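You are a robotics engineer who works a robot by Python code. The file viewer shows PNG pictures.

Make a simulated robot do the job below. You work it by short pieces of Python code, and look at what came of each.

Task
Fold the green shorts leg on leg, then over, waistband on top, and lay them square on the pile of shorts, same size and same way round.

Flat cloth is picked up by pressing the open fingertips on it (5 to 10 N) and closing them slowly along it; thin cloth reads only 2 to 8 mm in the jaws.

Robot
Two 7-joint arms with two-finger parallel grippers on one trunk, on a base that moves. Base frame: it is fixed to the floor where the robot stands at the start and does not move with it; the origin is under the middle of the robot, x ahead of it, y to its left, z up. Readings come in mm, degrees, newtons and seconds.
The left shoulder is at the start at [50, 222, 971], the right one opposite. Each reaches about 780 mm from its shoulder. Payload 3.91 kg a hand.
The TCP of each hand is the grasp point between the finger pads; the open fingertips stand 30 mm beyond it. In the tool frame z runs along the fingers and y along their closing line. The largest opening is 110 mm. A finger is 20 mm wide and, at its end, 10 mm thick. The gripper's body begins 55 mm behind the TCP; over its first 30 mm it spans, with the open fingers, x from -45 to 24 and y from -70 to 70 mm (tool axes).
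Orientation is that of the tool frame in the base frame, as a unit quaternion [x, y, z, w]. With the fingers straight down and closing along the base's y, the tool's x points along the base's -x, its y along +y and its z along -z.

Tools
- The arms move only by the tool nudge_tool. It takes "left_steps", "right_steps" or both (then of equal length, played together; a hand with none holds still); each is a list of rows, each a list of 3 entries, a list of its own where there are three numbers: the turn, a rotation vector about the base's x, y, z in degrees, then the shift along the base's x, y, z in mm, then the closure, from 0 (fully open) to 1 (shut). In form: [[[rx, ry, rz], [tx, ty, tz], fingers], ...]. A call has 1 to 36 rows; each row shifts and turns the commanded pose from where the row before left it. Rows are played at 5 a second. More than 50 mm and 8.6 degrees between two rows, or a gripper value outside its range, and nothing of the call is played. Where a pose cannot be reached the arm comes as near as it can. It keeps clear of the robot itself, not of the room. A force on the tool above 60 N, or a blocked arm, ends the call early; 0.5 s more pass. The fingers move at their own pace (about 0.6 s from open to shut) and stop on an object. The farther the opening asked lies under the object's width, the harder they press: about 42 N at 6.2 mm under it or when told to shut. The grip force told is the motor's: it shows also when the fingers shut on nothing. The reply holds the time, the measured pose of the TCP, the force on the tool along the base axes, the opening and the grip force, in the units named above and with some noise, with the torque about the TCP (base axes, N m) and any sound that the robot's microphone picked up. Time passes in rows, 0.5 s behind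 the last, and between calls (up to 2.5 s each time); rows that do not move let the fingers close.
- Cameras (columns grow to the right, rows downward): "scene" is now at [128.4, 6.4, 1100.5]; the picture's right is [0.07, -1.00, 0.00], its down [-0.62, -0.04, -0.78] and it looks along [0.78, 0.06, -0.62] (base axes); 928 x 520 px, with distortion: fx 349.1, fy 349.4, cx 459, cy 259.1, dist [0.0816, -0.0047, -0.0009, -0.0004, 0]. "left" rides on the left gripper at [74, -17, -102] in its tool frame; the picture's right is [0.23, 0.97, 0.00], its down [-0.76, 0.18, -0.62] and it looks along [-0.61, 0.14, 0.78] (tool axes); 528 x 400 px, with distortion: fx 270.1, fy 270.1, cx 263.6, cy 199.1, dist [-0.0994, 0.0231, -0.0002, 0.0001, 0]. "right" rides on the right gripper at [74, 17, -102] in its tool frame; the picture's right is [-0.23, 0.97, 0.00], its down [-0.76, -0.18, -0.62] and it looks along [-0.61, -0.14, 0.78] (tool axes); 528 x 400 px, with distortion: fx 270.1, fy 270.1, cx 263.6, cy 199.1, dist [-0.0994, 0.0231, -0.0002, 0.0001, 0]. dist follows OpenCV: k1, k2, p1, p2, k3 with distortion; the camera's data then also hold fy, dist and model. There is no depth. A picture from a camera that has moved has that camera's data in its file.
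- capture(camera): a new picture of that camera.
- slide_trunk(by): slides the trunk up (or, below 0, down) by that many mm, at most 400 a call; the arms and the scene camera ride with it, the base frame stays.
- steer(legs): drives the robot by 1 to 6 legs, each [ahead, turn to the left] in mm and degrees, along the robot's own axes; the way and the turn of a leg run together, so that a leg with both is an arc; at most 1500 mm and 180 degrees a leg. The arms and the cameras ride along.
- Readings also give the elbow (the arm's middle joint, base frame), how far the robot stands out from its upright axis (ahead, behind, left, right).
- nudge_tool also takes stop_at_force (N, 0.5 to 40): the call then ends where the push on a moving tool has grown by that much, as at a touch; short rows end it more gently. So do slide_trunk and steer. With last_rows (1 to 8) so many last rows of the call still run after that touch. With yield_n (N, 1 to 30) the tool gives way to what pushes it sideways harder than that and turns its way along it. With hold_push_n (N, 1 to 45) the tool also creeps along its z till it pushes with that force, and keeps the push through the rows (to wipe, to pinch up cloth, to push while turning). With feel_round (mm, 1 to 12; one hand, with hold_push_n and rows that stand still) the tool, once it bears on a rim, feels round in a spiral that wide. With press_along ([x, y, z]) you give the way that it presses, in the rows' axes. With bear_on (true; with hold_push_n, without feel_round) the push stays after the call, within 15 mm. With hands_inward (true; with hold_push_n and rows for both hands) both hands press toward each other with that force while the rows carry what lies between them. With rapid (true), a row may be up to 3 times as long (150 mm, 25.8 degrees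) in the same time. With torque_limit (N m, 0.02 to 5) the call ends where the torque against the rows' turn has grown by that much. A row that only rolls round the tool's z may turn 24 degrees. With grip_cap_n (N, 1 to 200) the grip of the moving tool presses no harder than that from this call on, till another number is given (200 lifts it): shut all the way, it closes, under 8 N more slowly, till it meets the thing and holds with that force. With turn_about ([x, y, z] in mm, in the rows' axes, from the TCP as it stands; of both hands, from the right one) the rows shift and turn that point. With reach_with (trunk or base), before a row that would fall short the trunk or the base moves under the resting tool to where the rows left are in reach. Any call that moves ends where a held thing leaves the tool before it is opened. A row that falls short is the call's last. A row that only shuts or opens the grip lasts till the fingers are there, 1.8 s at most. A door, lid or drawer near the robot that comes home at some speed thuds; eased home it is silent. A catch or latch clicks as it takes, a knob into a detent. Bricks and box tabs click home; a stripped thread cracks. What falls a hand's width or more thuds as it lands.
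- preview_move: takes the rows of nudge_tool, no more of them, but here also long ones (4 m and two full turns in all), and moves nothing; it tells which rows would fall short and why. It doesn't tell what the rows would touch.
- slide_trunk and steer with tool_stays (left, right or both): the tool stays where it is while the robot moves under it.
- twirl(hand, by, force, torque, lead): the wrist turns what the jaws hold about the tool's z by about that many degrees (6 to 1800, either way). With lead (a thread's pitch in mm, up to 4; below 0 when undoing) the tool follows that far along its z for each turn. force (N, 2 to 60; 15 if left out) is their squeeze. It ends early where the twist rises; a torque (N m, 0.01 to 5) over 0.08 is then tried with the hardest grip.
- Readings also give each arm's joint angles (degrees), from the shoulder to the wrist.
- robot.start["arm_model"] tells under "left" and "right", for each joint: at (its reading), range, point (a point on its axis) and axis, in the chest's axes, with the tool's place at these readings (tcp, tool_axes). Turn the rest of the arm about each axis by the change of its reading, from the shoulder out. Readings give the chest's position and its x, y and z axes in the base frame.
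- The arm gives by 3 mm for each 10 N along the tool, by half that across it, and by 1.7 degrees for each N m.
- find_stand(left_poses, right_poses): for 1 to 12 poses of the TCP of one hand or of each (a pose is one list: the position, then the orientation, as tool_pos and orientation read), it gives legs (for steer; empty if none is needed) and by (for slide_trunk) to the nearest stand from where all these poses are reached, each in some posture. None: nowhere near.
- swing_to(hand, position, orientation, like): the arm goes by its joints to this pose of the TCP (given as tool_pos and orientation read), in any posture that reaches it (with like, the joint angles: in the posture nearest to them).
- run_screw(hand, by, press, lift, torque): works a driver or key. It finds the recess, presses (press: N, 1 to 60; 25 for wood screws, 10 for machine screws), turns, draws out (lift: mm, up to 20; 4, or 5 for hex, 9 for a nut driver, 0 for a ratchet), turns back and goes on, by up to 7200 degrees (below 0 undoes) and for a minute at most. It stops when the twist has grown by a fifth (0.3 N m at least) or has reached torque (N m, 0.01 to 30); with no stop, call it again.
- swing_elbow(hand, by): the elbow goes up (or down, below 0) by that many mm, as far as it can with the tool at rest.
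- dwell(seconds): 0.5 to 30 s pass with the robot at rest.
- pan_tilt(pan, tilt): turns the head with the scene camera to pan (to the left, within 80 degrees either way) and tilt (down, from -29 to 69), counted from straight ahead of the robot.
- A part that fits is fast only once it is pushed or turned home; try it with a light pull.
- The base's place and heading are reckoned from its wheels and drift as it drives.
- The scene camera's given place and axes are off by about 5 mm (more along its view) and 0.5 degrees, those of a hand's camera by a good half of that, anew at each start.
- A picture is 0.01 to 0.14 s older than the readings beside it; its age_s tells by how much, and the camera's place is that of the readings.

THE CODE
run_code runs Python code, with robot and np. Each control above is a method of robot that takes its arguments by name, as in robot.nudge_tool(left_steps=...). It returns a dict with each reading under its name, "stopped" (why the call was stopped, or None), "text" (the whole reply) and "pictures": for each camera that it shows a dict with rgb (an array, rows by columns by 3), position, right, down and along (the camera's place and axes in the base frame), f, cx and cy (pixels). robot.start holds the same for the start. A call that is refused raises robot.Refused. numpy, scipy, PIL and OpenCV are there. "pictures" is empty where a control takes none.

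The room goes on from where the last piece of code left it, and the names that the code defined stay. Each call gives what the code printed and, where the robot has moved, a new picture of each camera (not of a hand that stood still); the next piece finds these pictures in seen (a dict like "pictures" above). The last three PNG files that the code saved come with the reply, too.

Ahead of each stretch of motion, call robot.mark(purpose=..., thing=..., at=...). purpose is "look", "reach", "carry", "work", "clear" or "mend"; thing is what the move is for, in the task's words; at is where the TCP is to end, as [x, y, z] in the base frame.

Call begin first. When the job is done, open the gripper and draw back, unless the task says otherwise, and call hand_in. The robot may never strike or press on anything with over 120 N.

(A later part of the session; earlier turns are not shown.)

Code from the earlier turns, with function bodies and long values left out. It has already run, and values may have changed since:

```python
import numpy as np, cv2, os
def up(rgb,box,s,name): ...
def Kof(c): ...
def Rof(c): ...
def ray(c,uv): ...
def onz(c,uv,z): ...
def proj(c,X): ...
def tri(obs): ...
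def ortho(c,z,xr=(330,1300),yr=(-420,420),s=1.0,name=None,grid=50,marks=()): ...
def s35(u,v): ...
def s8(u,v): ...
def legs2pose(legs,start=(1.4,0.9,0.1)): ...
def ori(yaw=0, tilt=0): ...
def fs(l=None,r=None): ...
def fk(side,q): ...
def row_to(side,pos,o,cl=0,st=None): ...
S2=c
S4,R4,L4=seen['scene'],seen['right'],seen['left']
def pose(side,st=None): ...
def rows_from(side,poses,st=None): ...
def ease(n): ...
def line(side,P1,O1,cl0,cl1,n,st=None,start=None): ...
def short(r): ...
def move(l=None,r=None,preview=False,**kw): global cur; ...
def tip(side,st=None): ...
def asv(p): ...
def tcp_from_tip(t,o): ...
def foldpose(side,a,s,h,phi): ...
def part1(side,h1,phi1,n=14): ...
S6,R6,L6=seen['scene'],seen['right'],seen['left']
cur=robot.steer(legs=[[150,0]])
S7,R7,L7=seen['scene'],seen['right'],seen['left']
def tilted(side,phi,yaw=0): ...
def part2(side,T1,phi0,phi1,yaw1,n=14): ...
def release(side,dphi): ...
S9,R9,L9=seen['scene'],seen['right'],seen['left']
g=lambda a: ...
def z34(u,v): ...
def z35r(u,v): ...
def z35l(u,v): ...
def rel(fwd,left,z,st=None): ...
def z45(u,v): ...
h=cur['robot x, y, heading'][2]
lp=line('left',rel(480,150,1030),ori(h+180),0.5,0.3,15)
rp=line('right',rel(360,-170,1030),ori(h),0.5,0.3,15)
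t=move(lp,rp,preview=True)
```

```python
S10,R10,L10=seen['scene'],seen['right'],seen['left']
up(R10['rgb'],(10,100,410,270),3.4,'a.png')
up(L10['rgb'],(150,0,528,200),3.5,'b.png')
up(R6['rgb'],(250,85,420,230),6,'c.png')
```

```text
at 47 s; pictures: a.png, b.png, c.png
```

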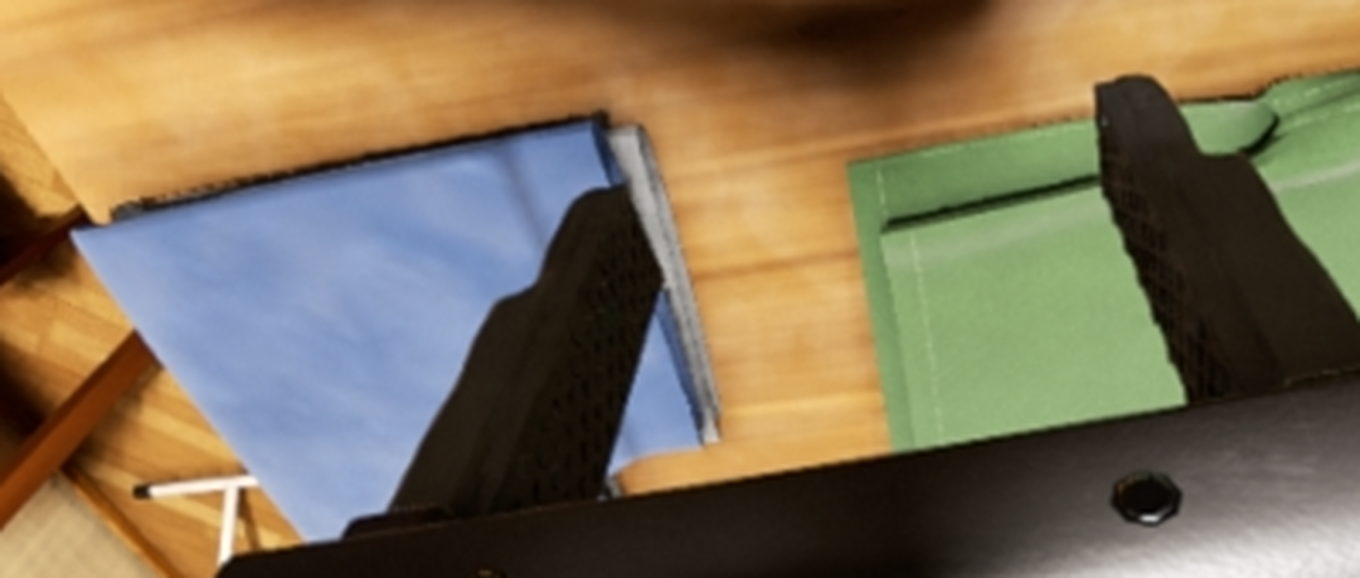

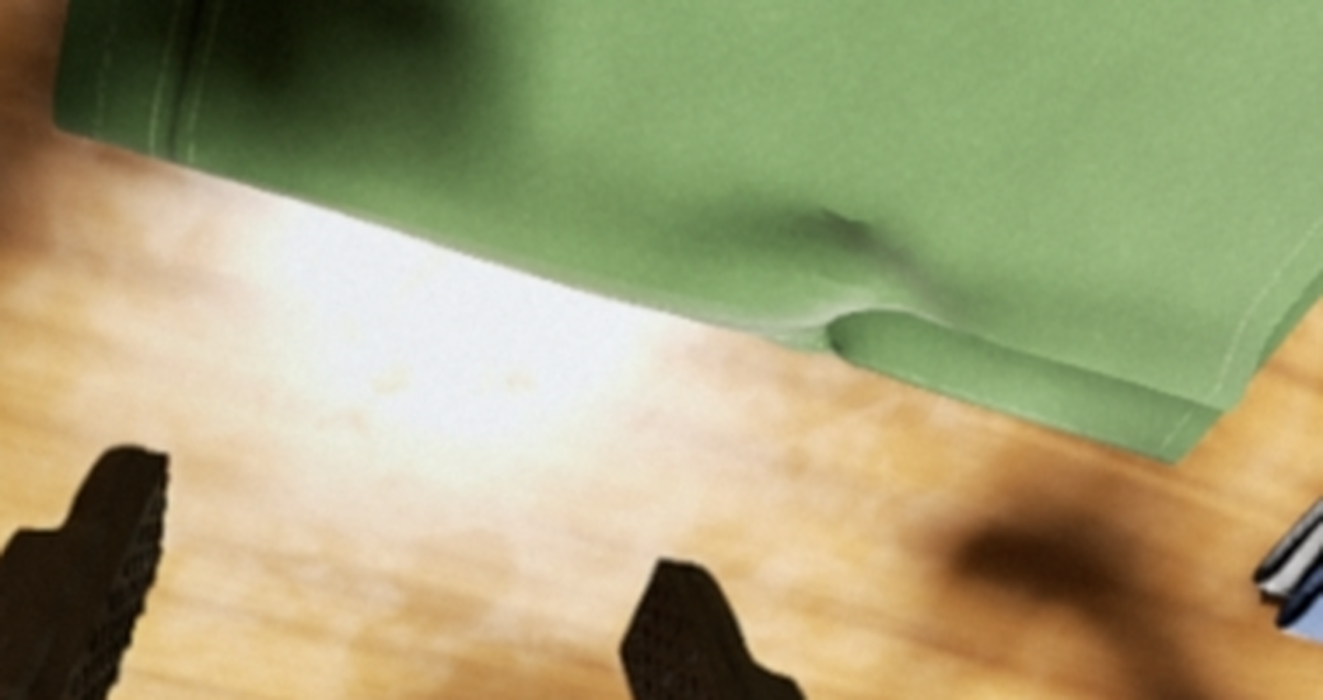

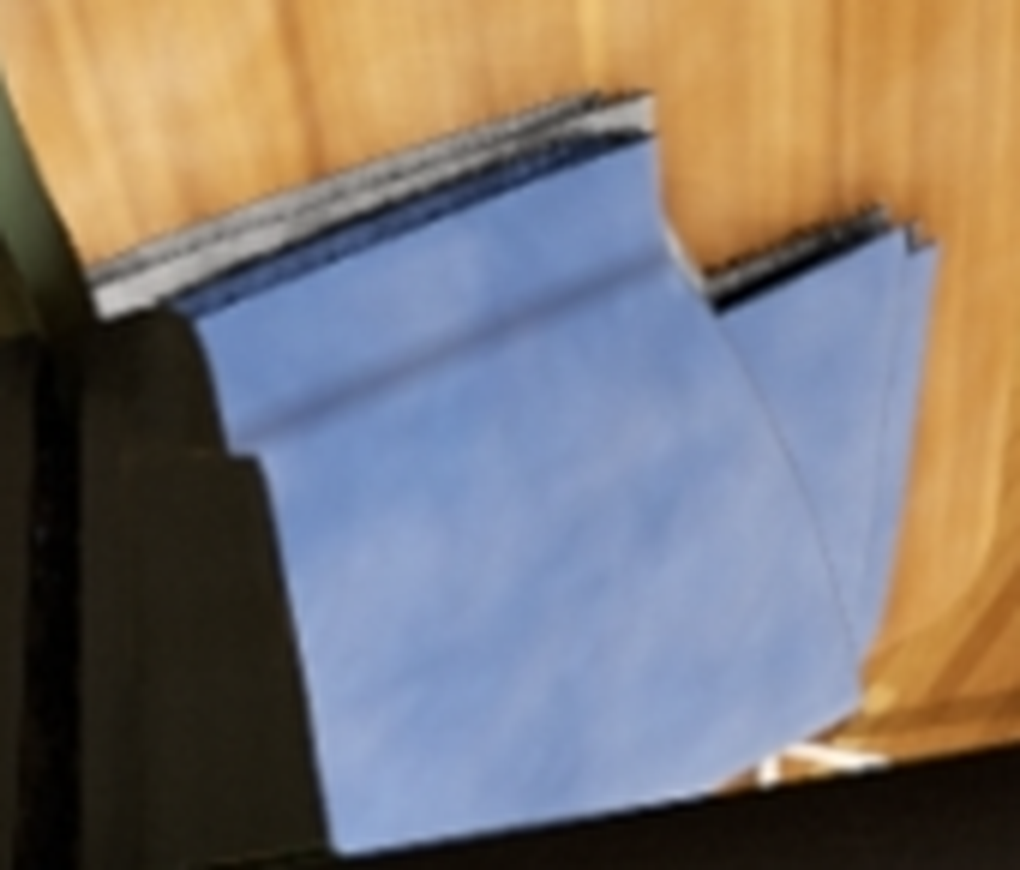

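```python
def zz(ox,oy,s): return lambda u,v:(ox+(u+.5)/s-.5,oy+(v+.5)/s-.5)
a=zz(10,100,3.4); b=zz(150,0,3.5); c6=zz(250,85,6)
print('upper inner hem',tri([(R10,a(884,232)),(L10,b(1232,408)),(S10,(607,168))]))
print('lower inner hem',tri([(R10,a(848,164)),(L10,b(1173,462)),(S10,(616,191))]))
print('crotch',tri([(R10,a(1278,115)),(L10,b(828,335)),(S10,(471.5,179))]))
print('waist fold corner',onz(L10,b(55,128),775))
print('pile wS',tri([(R10,a(700,445)),(R6,c6(655,137)),(S4,z45(132,187))]))
print('pile wC',tri([(R10,a(590,122)),(S4,z45(268,480)),(S10,(715,205))]))
print('pile fC',tri([(R10,a(72,232)),(S4,z45(1305,452))]))
print('pile fS',tri([(R6,c6(860,705)),(S4,z45(820,57))]))
print('pile hem',tri([(R6,c6(905,228)),(S4,z45(246,76))]))
for z in (787,792):
  print(z,'wC',onz(R10,a(590,122),z),'fC',onz(R10,a(72,232),z),'wS',onz(R6,c6(655,137),z),'fS',onz(R6,c6(860,705),z),'hem',onz(R6,c6(905,228),z-8),onz(R6,c6(937,242),z-10))
ortho(R10,772,xr=(560,1000),yr=(-50,250),s=2.5,name='a.png')
ortho(L10,772,xr=(380,1000),yr=(-50,250),s=2,name='b.png')
```

```text
upper inner hem (array([893.3,  59.2, 781.7]), [2.94486697430099, 1.9755309122184344, 4.07070153897066])
lower inner hem (array([904. ,  30.2, 766.7]), [2.0569369932368753, 3.067413571408285, 4.7375954880229445])
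crotch (array([716.5,  29.5, 779.3]), [1.7148826574860427, 2.3216928838772897, 2.916299847492095])
waist fold corner [428.1  13.6 775. ]
pile wS (array([1005.6,  165.8,  795.3]), [3.3091135091841886, 5.186445595105047, 5.214874365697053])
pile wC (array([997.9, -22.8, 797.6]), [0.8509145319599523, 4.798676786425338, 4.3980454628022505])
pile fC (array([1255.6,  -20.4,  802.1]), [4.764199690860718, 4.764199690860789])
pile fS (array([1268.4,  251. ,  796.8]), [5.695993873424305, 5.695993873424299])
pile hem (array([1073.6,  263.9,  792.8]), [4.985578402056331, 4.985578402056739])
787 wC [1001.4  -19.1  787. ] fC [1266.5  -13.2  787. ] wS [1006.3  175.5  787. ] fS [1272.3  258.7  787. ] hem [1077.9  277.1  779. ] [1090.1  293.5  777. ]
792 wC [999.5 -21.2 792. ] fC [1260.7  -15.3  792. ] wS [1003.6  171.7  792. ] fS [1265.9  253.8  792. ] hem [1074.2  272.1  784. ] [1086.4  288.3  782. ]
at 47 s; pictures: a.png, b.png
```

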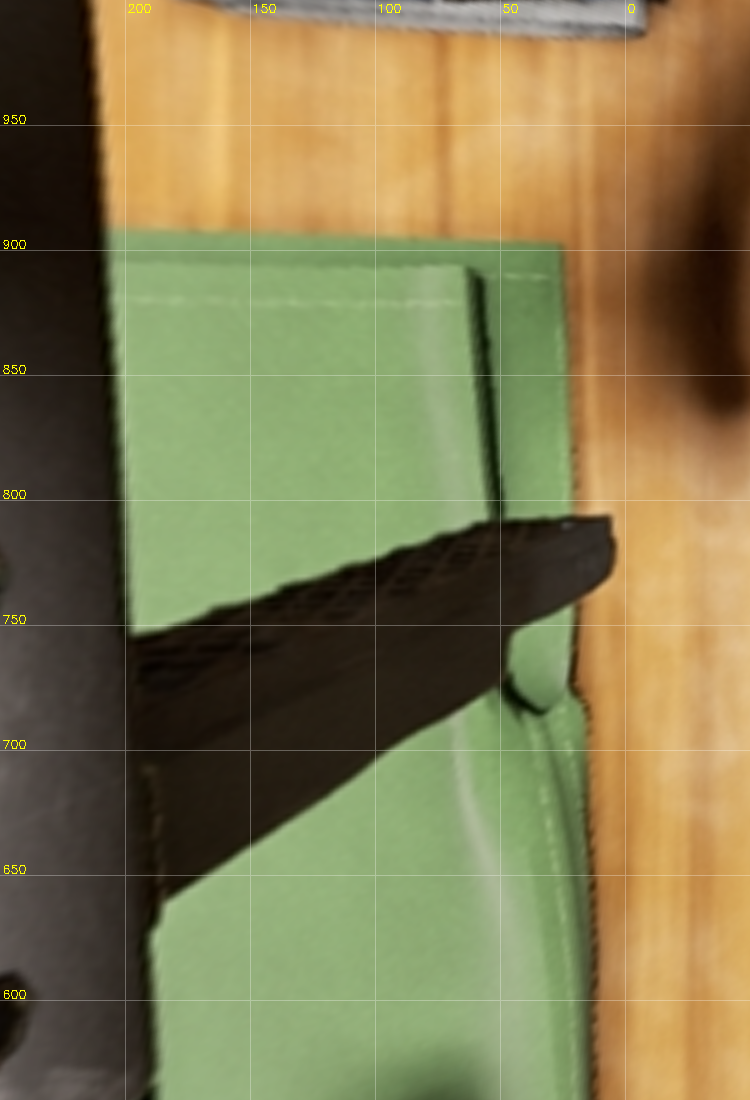

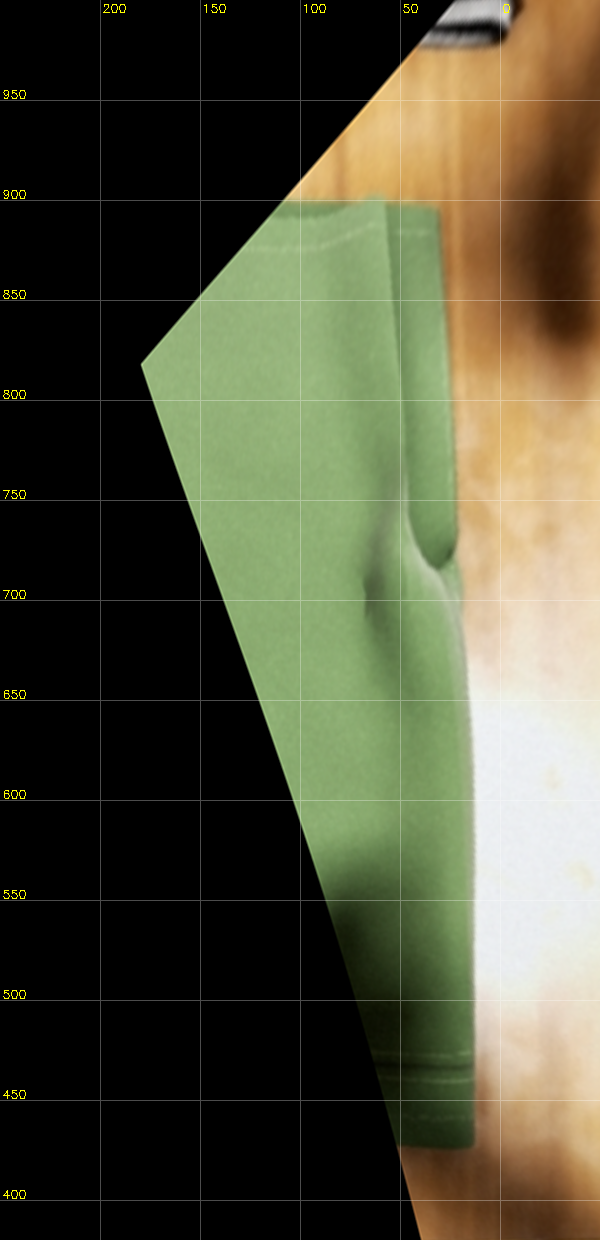

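```python
legs=[[-135,0],[-165,87],[425,0]]
print(legs2pose(legs[:2],cur['robot x, y, heading']),legs2pose(legs,cur['robot x, y, heading']))
robot.mark(purpose='reach',thing='green shorts, from the left side of the table',at=[700,270,900])
cur=robot.steer(legs=legs); short(cur)
```

```text
[ 850.2 -693.8  180.8] [ 425.2 -699.7  180.8]
t 54.3 stopped None base [435.3, -713.8, -177.0]
left [-37.3, -889.5, 1030.0] [-0.028, 1.0, 0.001, -0.002] F [-0.4, 0.3, -1.9] w 78.0 g 0.0 q [135.2, 23.7, -116.6, 71.2, -50.1, 98.5, 40.9] el [197.0, -1051.0, 1164.0]
right [64.0, -563.3, 1030.6] [1.0, 0.026, 0.001, 0.0] F [2.0, -1.1, -8.6] w 76.6 g 0.0 q [131.3, 41.9, -93.3, 101.5, -54.0, 107.0, -115.7] el [184.0, -319.0, 1125.0]
['stops so far: 1']
at 54 s; pictures: scene, right, left
```

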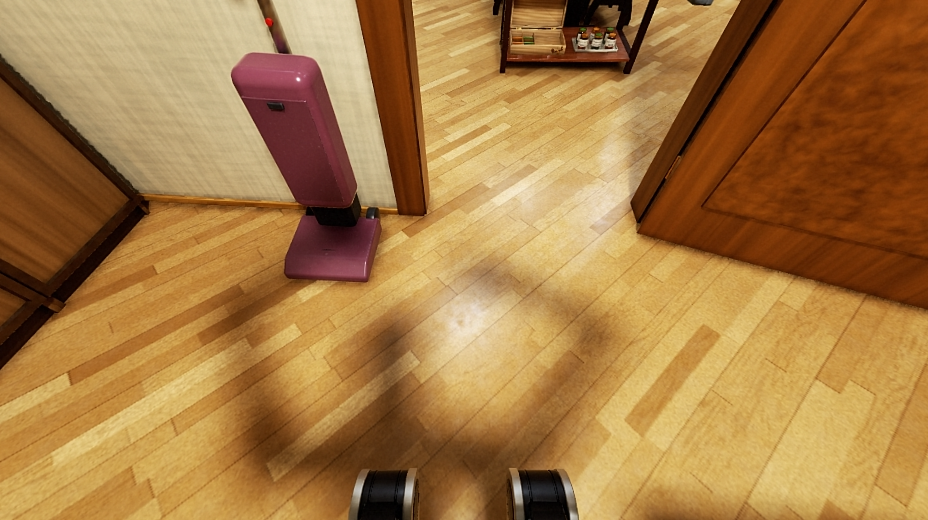

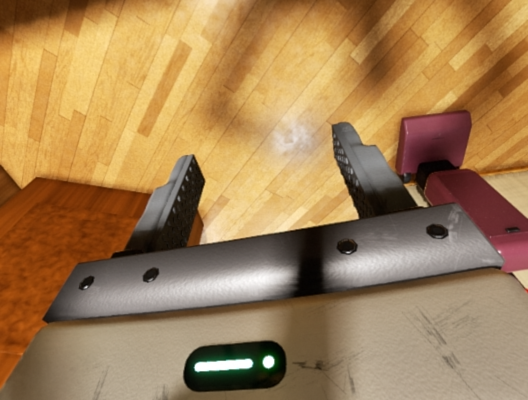

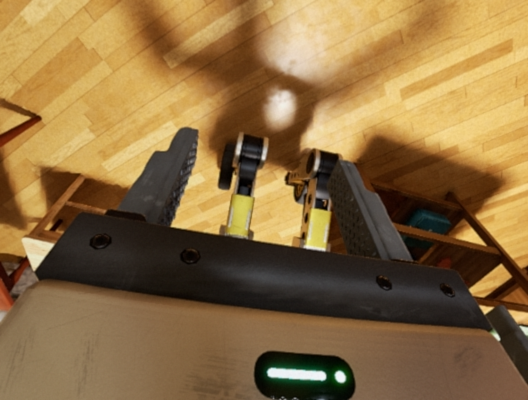

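```python
S11=seen['scene']
print('vac',onz(S11,(366,281),0),'earlier',onz(S2,(591,238),0),'door',onz(S11,(640,235),0),onz(S11,(925,305),0))
legs=[[635,-93],[640,0]]
print(legs2pose(legs[:1],cur['robot x, y, heading']),legs2pose(legs,cur['robot x, y, heading']))
robot.mark(purpose='reach',thing='green shorts, from the left side of the table',at=[700,270,900])
cur=robot.steer(legs=legs); short(cur)
```

```text
vac [ -410.4 -1102.9     0. ] earlier [ -398.7 -1133.9     0. ] door [-693.7  -32.2    0. ] [-418.8  759.7    0. ]
[  23.6 -323.1 -270. ] [  23.6  316.9 -270. ]
t 62.0 stopped None base [21.4, 316.8, 90.8]
left [-137.3, 790.0, 1030.2] [0.703, 0.711, 0.003, -0.001] F [0.9, 1.1, -3.7] w 78.0 g 0.2 q [135.2, 23.7, -116.5, 71.2, -50.1, 98.5, 40.9] el [-308.0, 563.0, 1164.0]
right [184.5, 675.3, 1030.6] [0.711, -0.703, 0.001, 0.001] F [0.0, -2.3, -8.0] w 76.6 g 0.0 q [131.3, 42.0, -93.2, 101.5, -54.0, 107.1, -115.7] el [424.0, 545.0, 1125.0]
['stops so far: 1', 'cut short: leg 1']
at 62 s; pictures: scene, right, left
```

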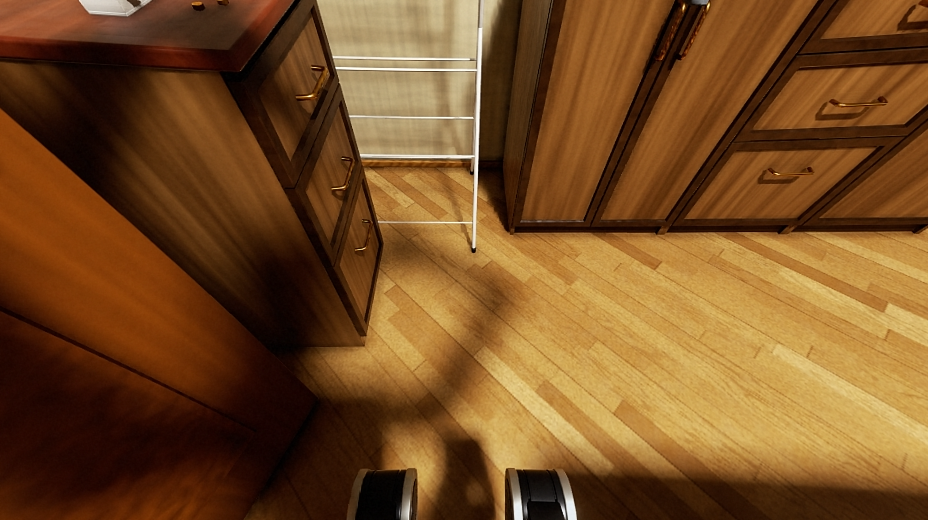

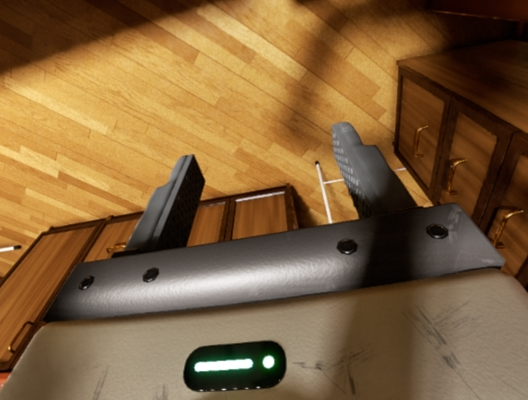

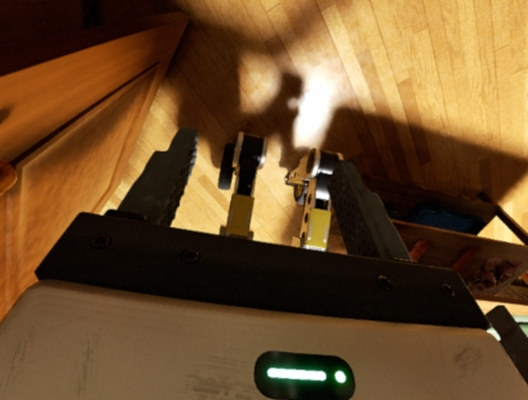

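```python
S12=seen['scene']
print('cab',onz(S12,(364,346),0),'rack',onz(S12,(474,252),0),'door',onz(S12,(318,400),0),'sideboard',onz(S12,(512,234),0))
legs=[[660,-90.8],[125,0],[40,-94]]
for k in (1,2,3): print(legs2pose(legs[:k],cur['robot x, y, heading']))
robot.mark(purpose='reach',thing='green shorts, from the left side of the table',at=[700,270,900])
cur=robot.steer(legs=legs); short(cur)
```

```text
cab [-295.8  915.6    0. ] rack [  70.6 1315.4    0. ] door [-398.   749.5    0. ] sideboard [ 230.3 1413.4    0. ]
[437.8 739.1   0. ]
[562.8 739.1   0. ]
[587.1 713.  -94. ]
t 71.2 stopped None base [579.2, 710.4, -93.5]
left [701.3, 224.3, 1030.2] [-0.686, 0.728, -0.001, -0.003] F [0.4, -1.0, -2.6] w 78.0 g 0.1 q [135.2, 23.7, -116.4, 71.4, -50.2, 98.6, 41.0] el [889.0, 437.0, 1163.0]
right [389.0, 361.1, 1030.5] [0.729, 0.685, 0.001, -0.001] F [0.8, 1.4, -8.7] w 76.6 g 0.0 q [131.1, 41.9, -93.1, 101.4, -54.1, 107.1, -115.7] el [160.0, 508.0, 1125.0]
['stops so far: 1', 'cut short: leg 1']
at 71 s; pictures: scene, right, left
```

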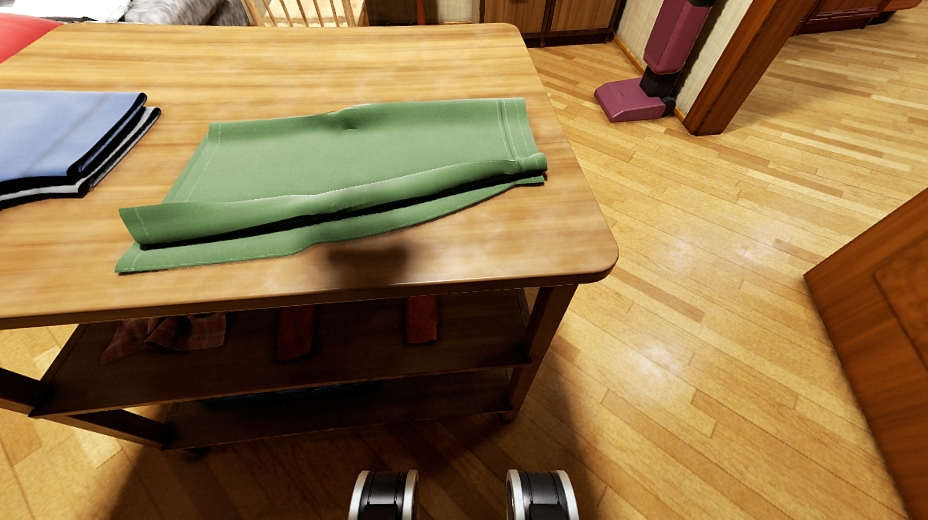

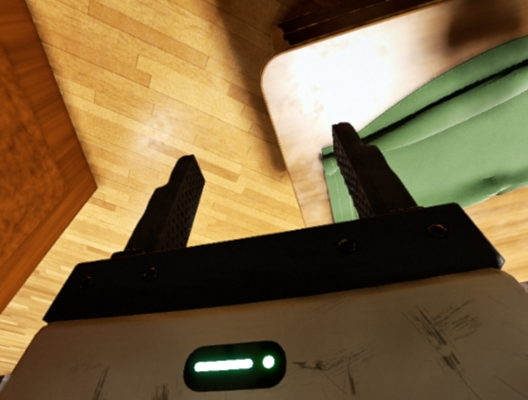

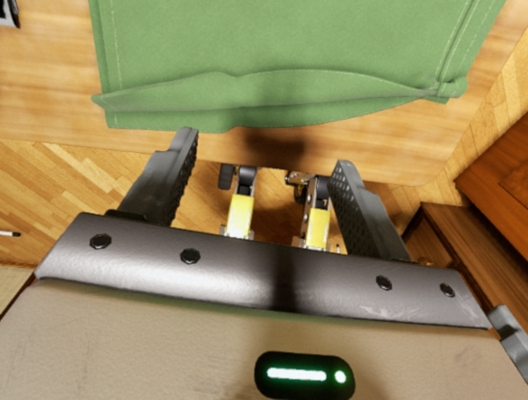

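```python
S13,R13,L13=seen['scene'],seen['right'],seen['left']
ortho(L13,770,xr=(380,1050),yr=(0,420),s=2,name='a.png')
ortho(S13,770,xr=(330,1300),yr=(-100,420),s=1.3,name='b.png')
up(S13['rgb'],(90,80,590,290),2.8,'c.png')
print('leg foot',onz(S13,(510,422),0),'far',onz(S13,(192,460),0))
print('lower hem corner',tri([(S13,(115,272)),(L13,(108,127))]),'tip',tri([(S13,(119,209)),(L13,(91,97))]))
print('wheel',onz(S13,(360,472),100))
```

```text
leg foot [410.4 343.7   0. ] far [1252.7  365.3    0. ]
lower hem corner (array([915.2, 341.3, 766.6]), [0.6338468989535776, 0.6338468989533456]) tip (array([912.5, 284.7, 802.1]), [1.5692118625098332, 1.5692118625094043])
wheel [797.1 448.4 100. ]
at 71 s; pictures: a.png, b.png, c.png
```

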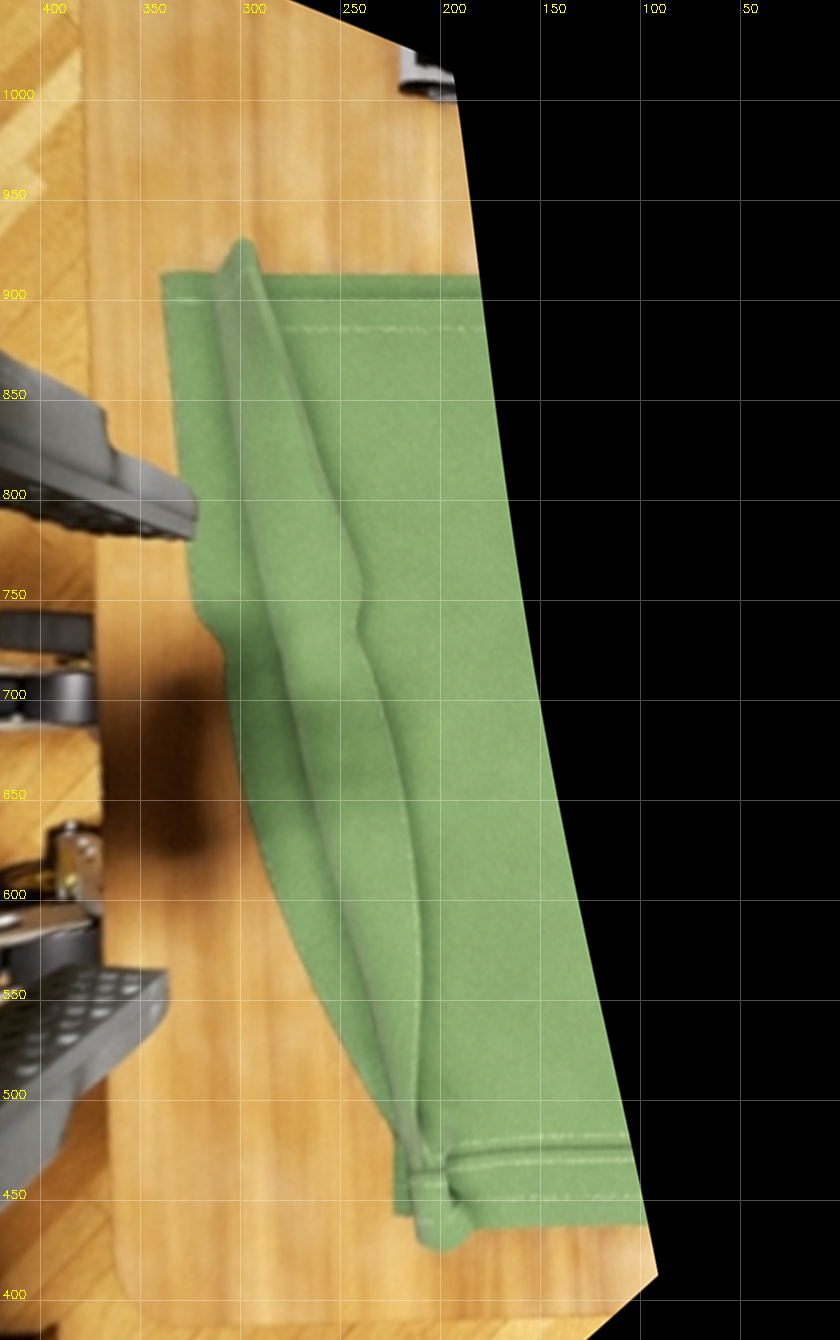

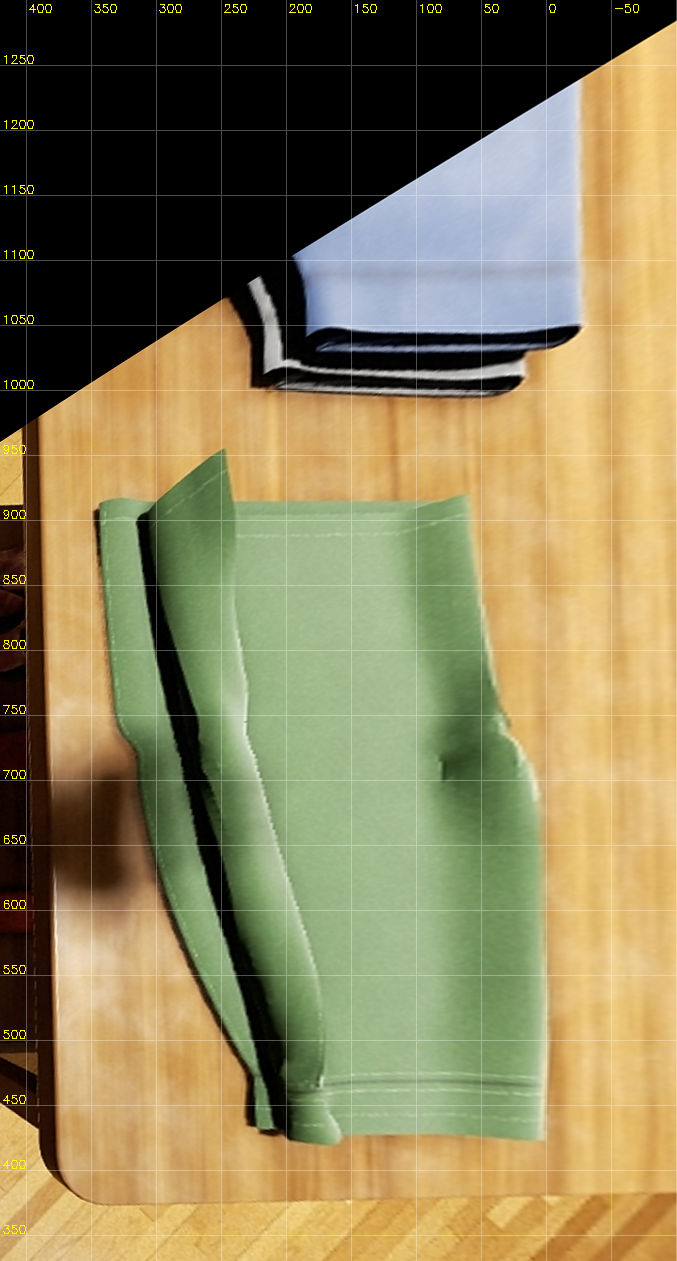

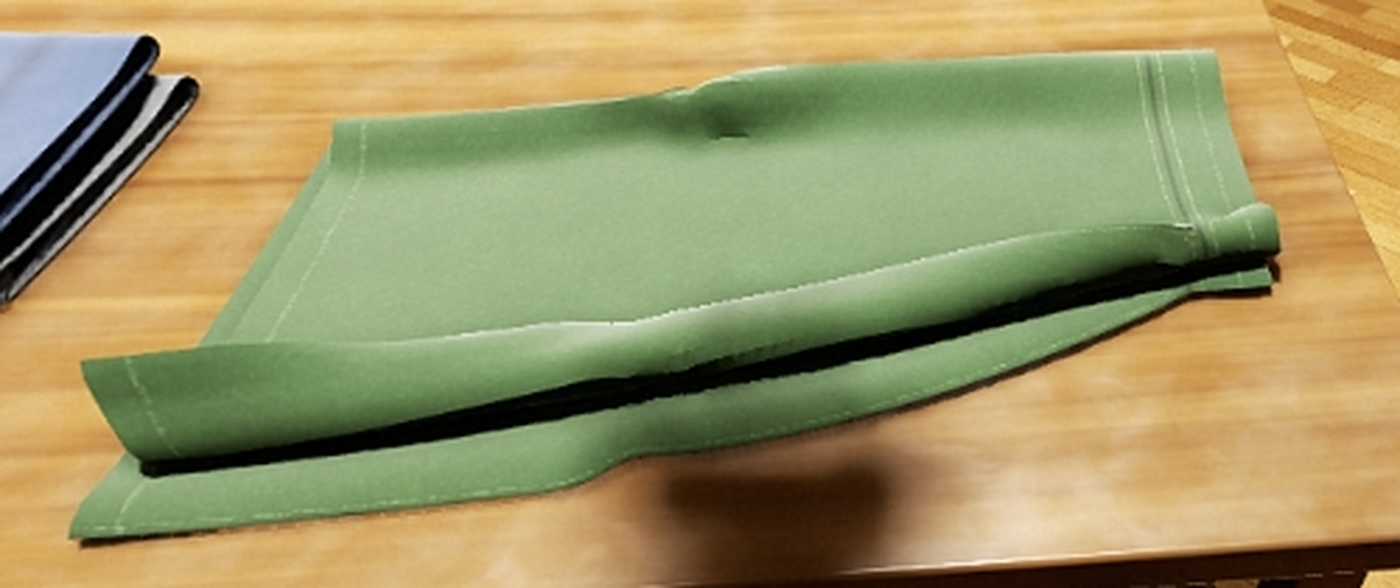

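```python
robot.mark(purpose='mend',thing='green shorts, curled side seam',at=[706,205,801])
cur=robot.steer(legs=[[62,0]]); short(cur)
n13=np.array([-np.sin(np.radians(13)),np.cos(np.radians(13)),0])
o=ori(103); c100=1-100/110
P0=np.array([706,203,801.])
lp=line('left',P0+[0,0,10],o,0.3,c100,9)
lp+=[(P0+[0,0,2],o,c100),(P0+n13*5,o,c100)]
for k in range(1,8): lp.append((P0+n13*(5+10*k),o,c100))
for d,dz in ((87,2),(99,5),(110,10),(118,22),(122,45),(120,75),(112,100)): lp.append((P0+n13*d+[0,0,dz],o,c100))
t=move(lp,None,preview=True)
if 'every row' in t and cur['stopped'] is None:
    robot.mark(purpose='mend',thing='green shorts, curled side seam',at=lp[-1][0].tolist())
    move(lp,None)
```

```text
t 72.3 stopped None base [574.8, 650.4, -93.6]
left [697.8, 163.1, 1030.0] [-0.686, 0.728, -0.001, -0.002] F [-0.5, -2.1, -3.2] w 78.0 g 0.0 q [135.2, 23.7, -116.4, 71.3, -50.2, 98.6, 41.0] el [885.0, 377.0, 1163.0]
right [385.6, 299.8, 1030.4] [0.728, 0.685, 0.001, -0.001] F [-0.2, 2.7, -8.3] w 76.6 g 0.0 q [131.1, 41.9, -93.1, 101.4, -54.1, 107.1, -115.7] el [156.0, 447.0, 1125.0]
['stops so far: 1']
every row is in reach
t 77.9 stopped None base [574.8, 650.3, -93.6]
left [681.5, 312.2, 902.1] [0.783, -0.622, -0.001, 0.001] F [0.0, -0.9, -3.0] w 100.0 g 0.1 q [137.4, 37.6, -117.0, 122.0, -55.9, 76.5, 87.8] el [951.0, 403.0, 1147.0]
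right [385.5, 299.9, 1030.5] [0.729, 0.685, 0.001, -0.001] F [1.6, 0.9, -9.3] w 76.6 g 0.0 q [131.1, 42.0, -93.1, 101.5, -54.2, 107.0, -115.7] el [156.0, 447.0, 1125.0]
["left joints allow a turn about the tool's z of: [270.0, -100.0]", 'stops so far: 1']
at 78 s; pictures: scene, right, left
```

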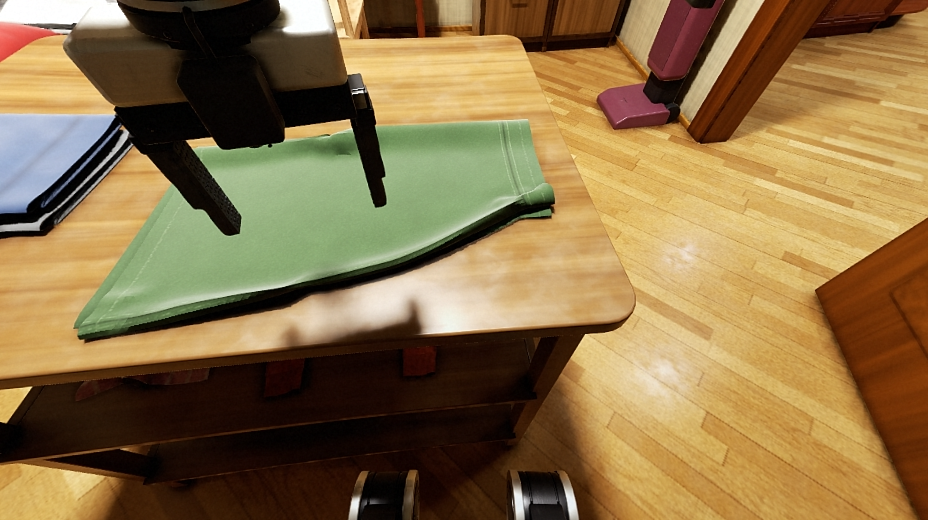

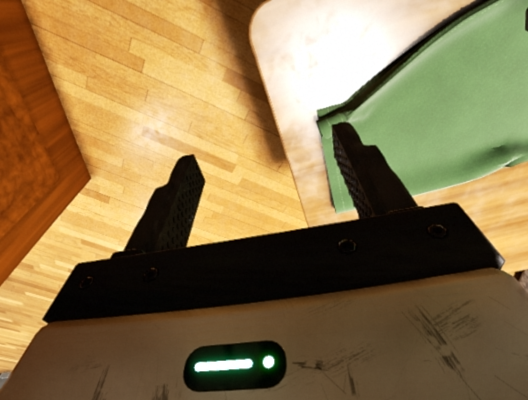

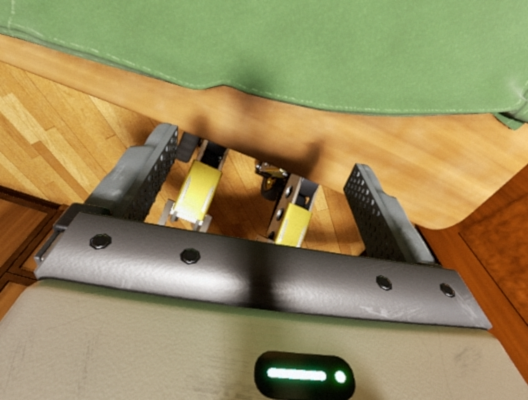

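```python
S14,R14,L14=seen['scene'],seen['right'],seen['left']
ortho(L14,770,xr=(380,1000),yr=(150,420),s=2.2,name='a.png')
ortho(R14,770,xr=(380,1000),yr=(-20,420),s=2,name='b.png')
up(S14['rgb'],(60,100,580,350),2.7,'c.png')
```

```text
at 78 s; pictures: a.png, b.png, c.png
```

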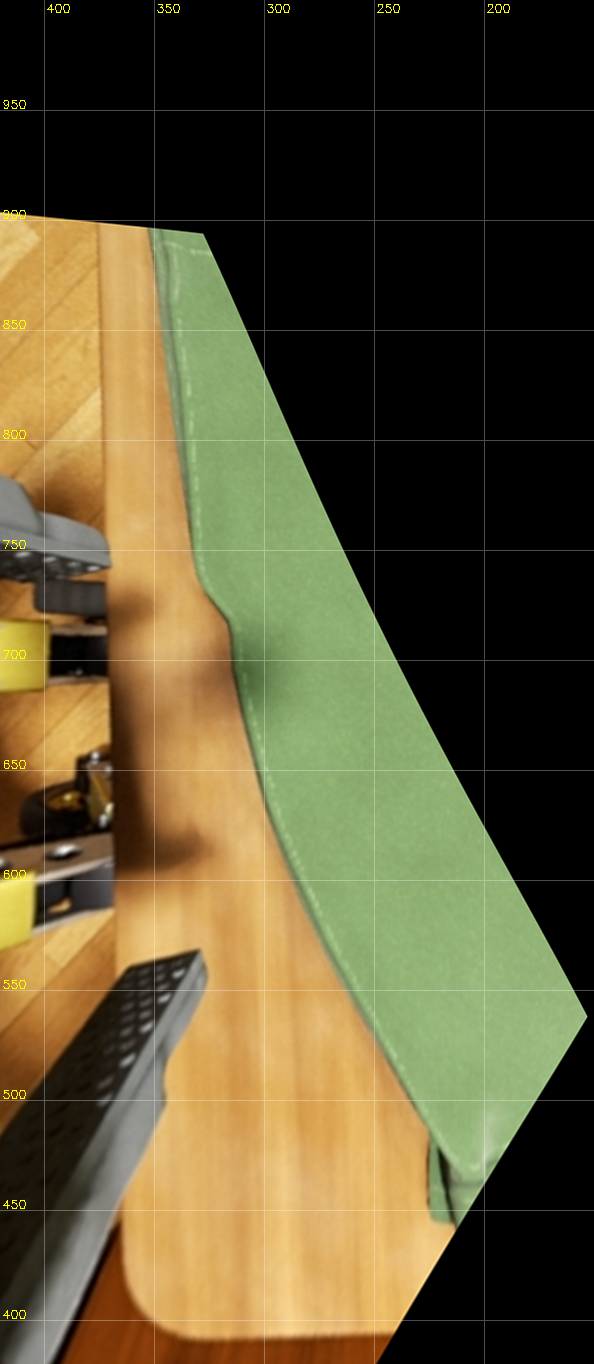

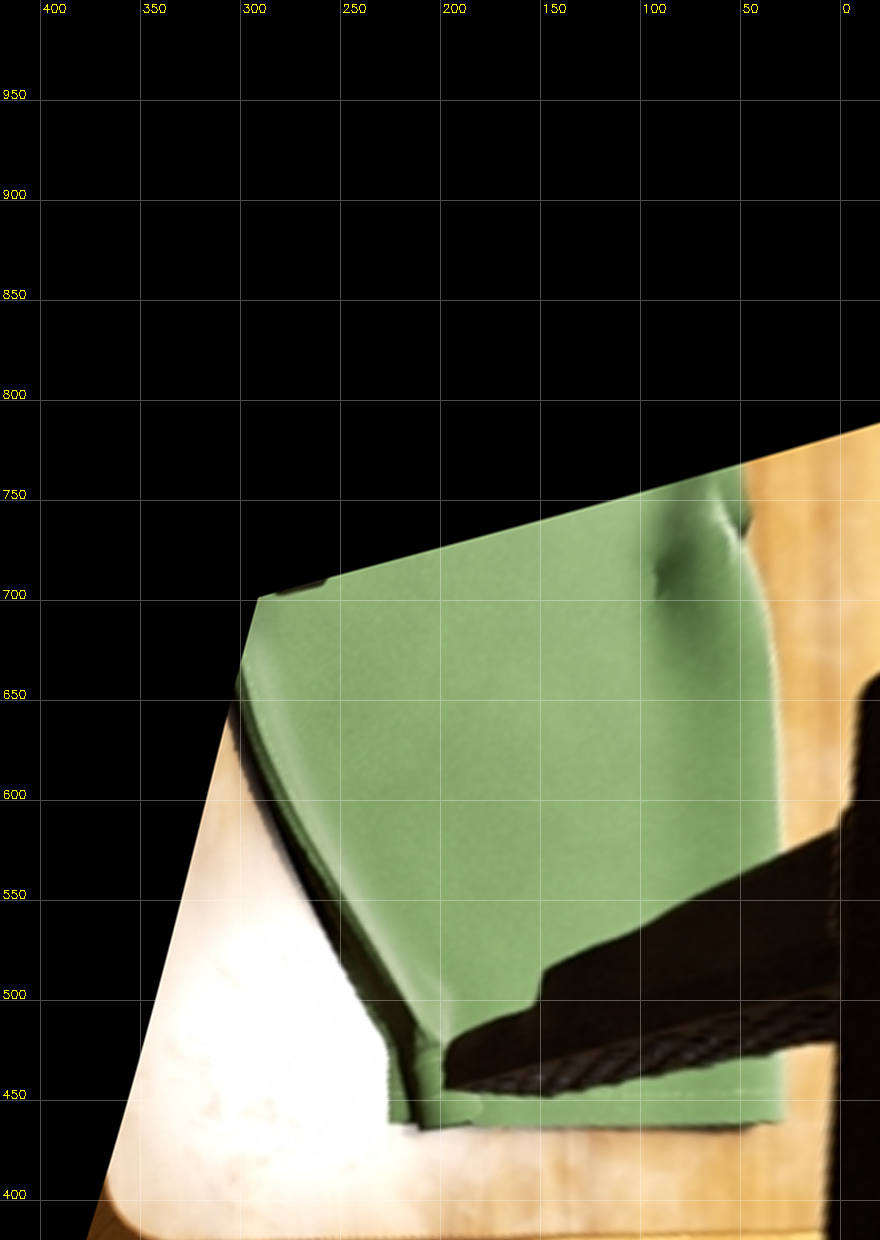

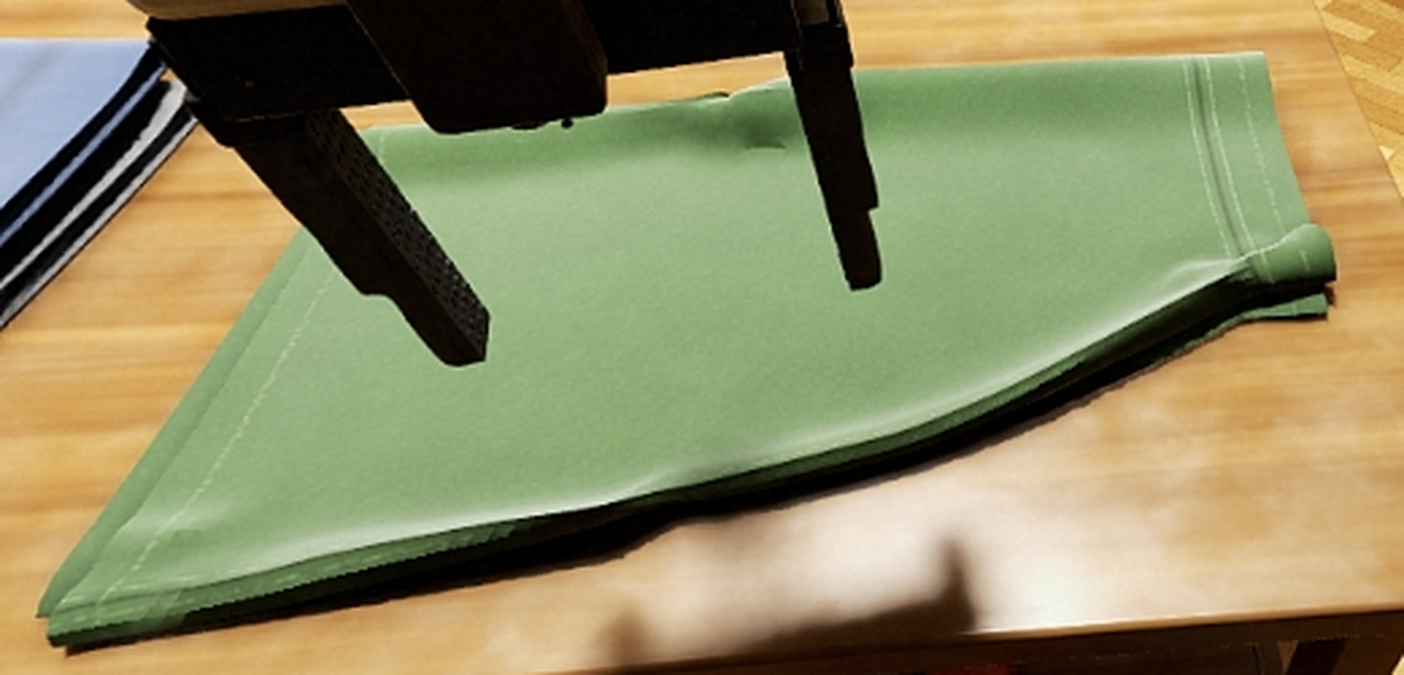

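```python
c70=1-70/110
oL=ori(90.5); oR=ori(-89.5)
XF=712.
lp=line('left',(XF+1,88,838),oL,c100,c70,9)
rp=line('right',(490,160,812),oR,0.3,c70,9)
for y,z in ((162,804),(170,802),(180,802),(190,802),(200,802),(210,802),(220,802),(230,802),(242,803),(254,808),(264,822)): rp.append((np.array([490,y,z]),oR,c70))
for x,y,z in ((500,272,842),(530,279,856),(572,284,862),(618,287,862),(660,288,856),(693,288,846),(XF-1,288,838)): rp.append((np.array([x,y,z]),oR,c70))
lp+= [lp[-1]]*(len(rp)-len(lp))
t=move(lp,rp,preview=True)
if 'every row' in t:
    robot.mark(purpose='mend',thing='green shorts, rolled waistband corner',at=[490,264,822])
    move(lp[:20],rp[:20])
    robot.mark(purpose='reach',thing='green shorts, cross-fold line',at=rp[-1][0].tolist())
    move(None,rp[20:])
```

```text
every row is in reach
t 82.3 stopped None base [574.8, 650.3, -93.6]
left [712.8, 88.4, 837.2] [0.71, -0.704, 0.002, 0.001] F [-0.9, 0.6, -2.4] w 69.0 g 0.1 q [112.4, 24.0, -119.7, 68.5, -63.5, 79.9, 40.8] el [883.0, 318.0, 1068.0]
right [489.9, 263.9, 821.5] [0.705, 0.71, -0.002, 0.001] F [-0.5, 0.8, -10.4] w 69.6 g 0.1 q [109.2, 26.2, -104.1, 107.8, -75.3, 79.9, -105.6] el [221.0, 358.0, 1057.0]
["left joints allow a turn about the tool's z of: [210.0, -140.0]", "right joints allow a turn about the tool's z of: [300.0, -60.0]", 'stops so far: 1']
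t 84.1 stopped None base [574.8, 650.3, -93.6]
left [712.7, 88.4, 837.3] [0.71, -0.704, 0.002, 0.001] F [-1.0, 0.0, -1.6] w 69.0 g 0.0 q [112.4, 24.0, -119.7, 68.5, -63.5, 80.0, 40.8] el [883.0, 318.0, 1068.0]
right [711.2, 288.2, 838.2] [0.702, 0.713, 0.002, -0.003] F [-0.8, 6.2, -8.9] w 69.6 g 0.0 q [108.5, -14.8, -98.3, 74.7, -68.8, 82.8, -97.5] el [429.0, 339.0, 1058.0]
["right joints allow a turn about the tool's z of: [170.0, -70.0]", 'stops so far: 1']
at 84 s; pictures: scene, right, left
```

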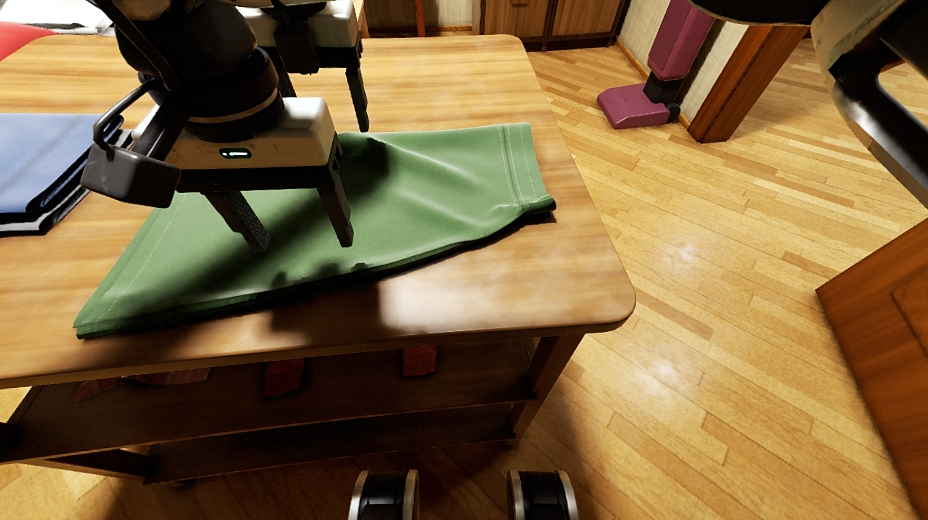

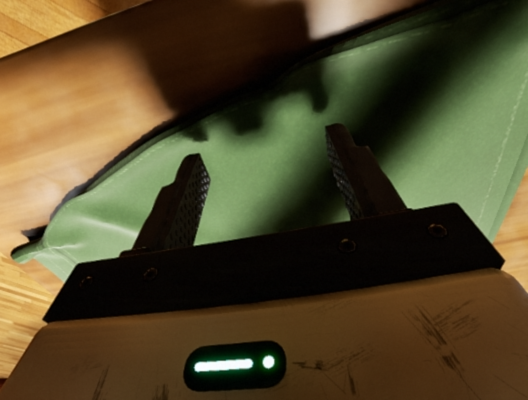

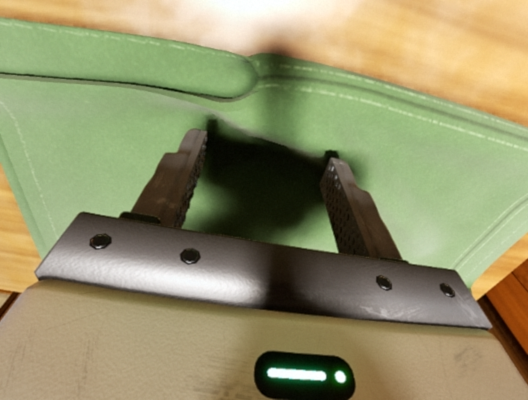

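```python
S15,R15,L15=seen['scene'],seen['right'],seen['left']
ortho(L15,778,xr=(560,880),yr=(0,200),s=3,name='a.png',grid=20,marks=[(XF+1+39,88),(XF+1-39,88)])
ortho(R15,770,xr=(400,950),yr=(100,400),s=2,name='b.png',marks=[(XF-1+39,288),(XF-1-39,288)])
up(S15['rgb'],(330,105,580,290),5,'c.png')
```

```text
at 84 s; pictures: a.png, b.png, c.png
```

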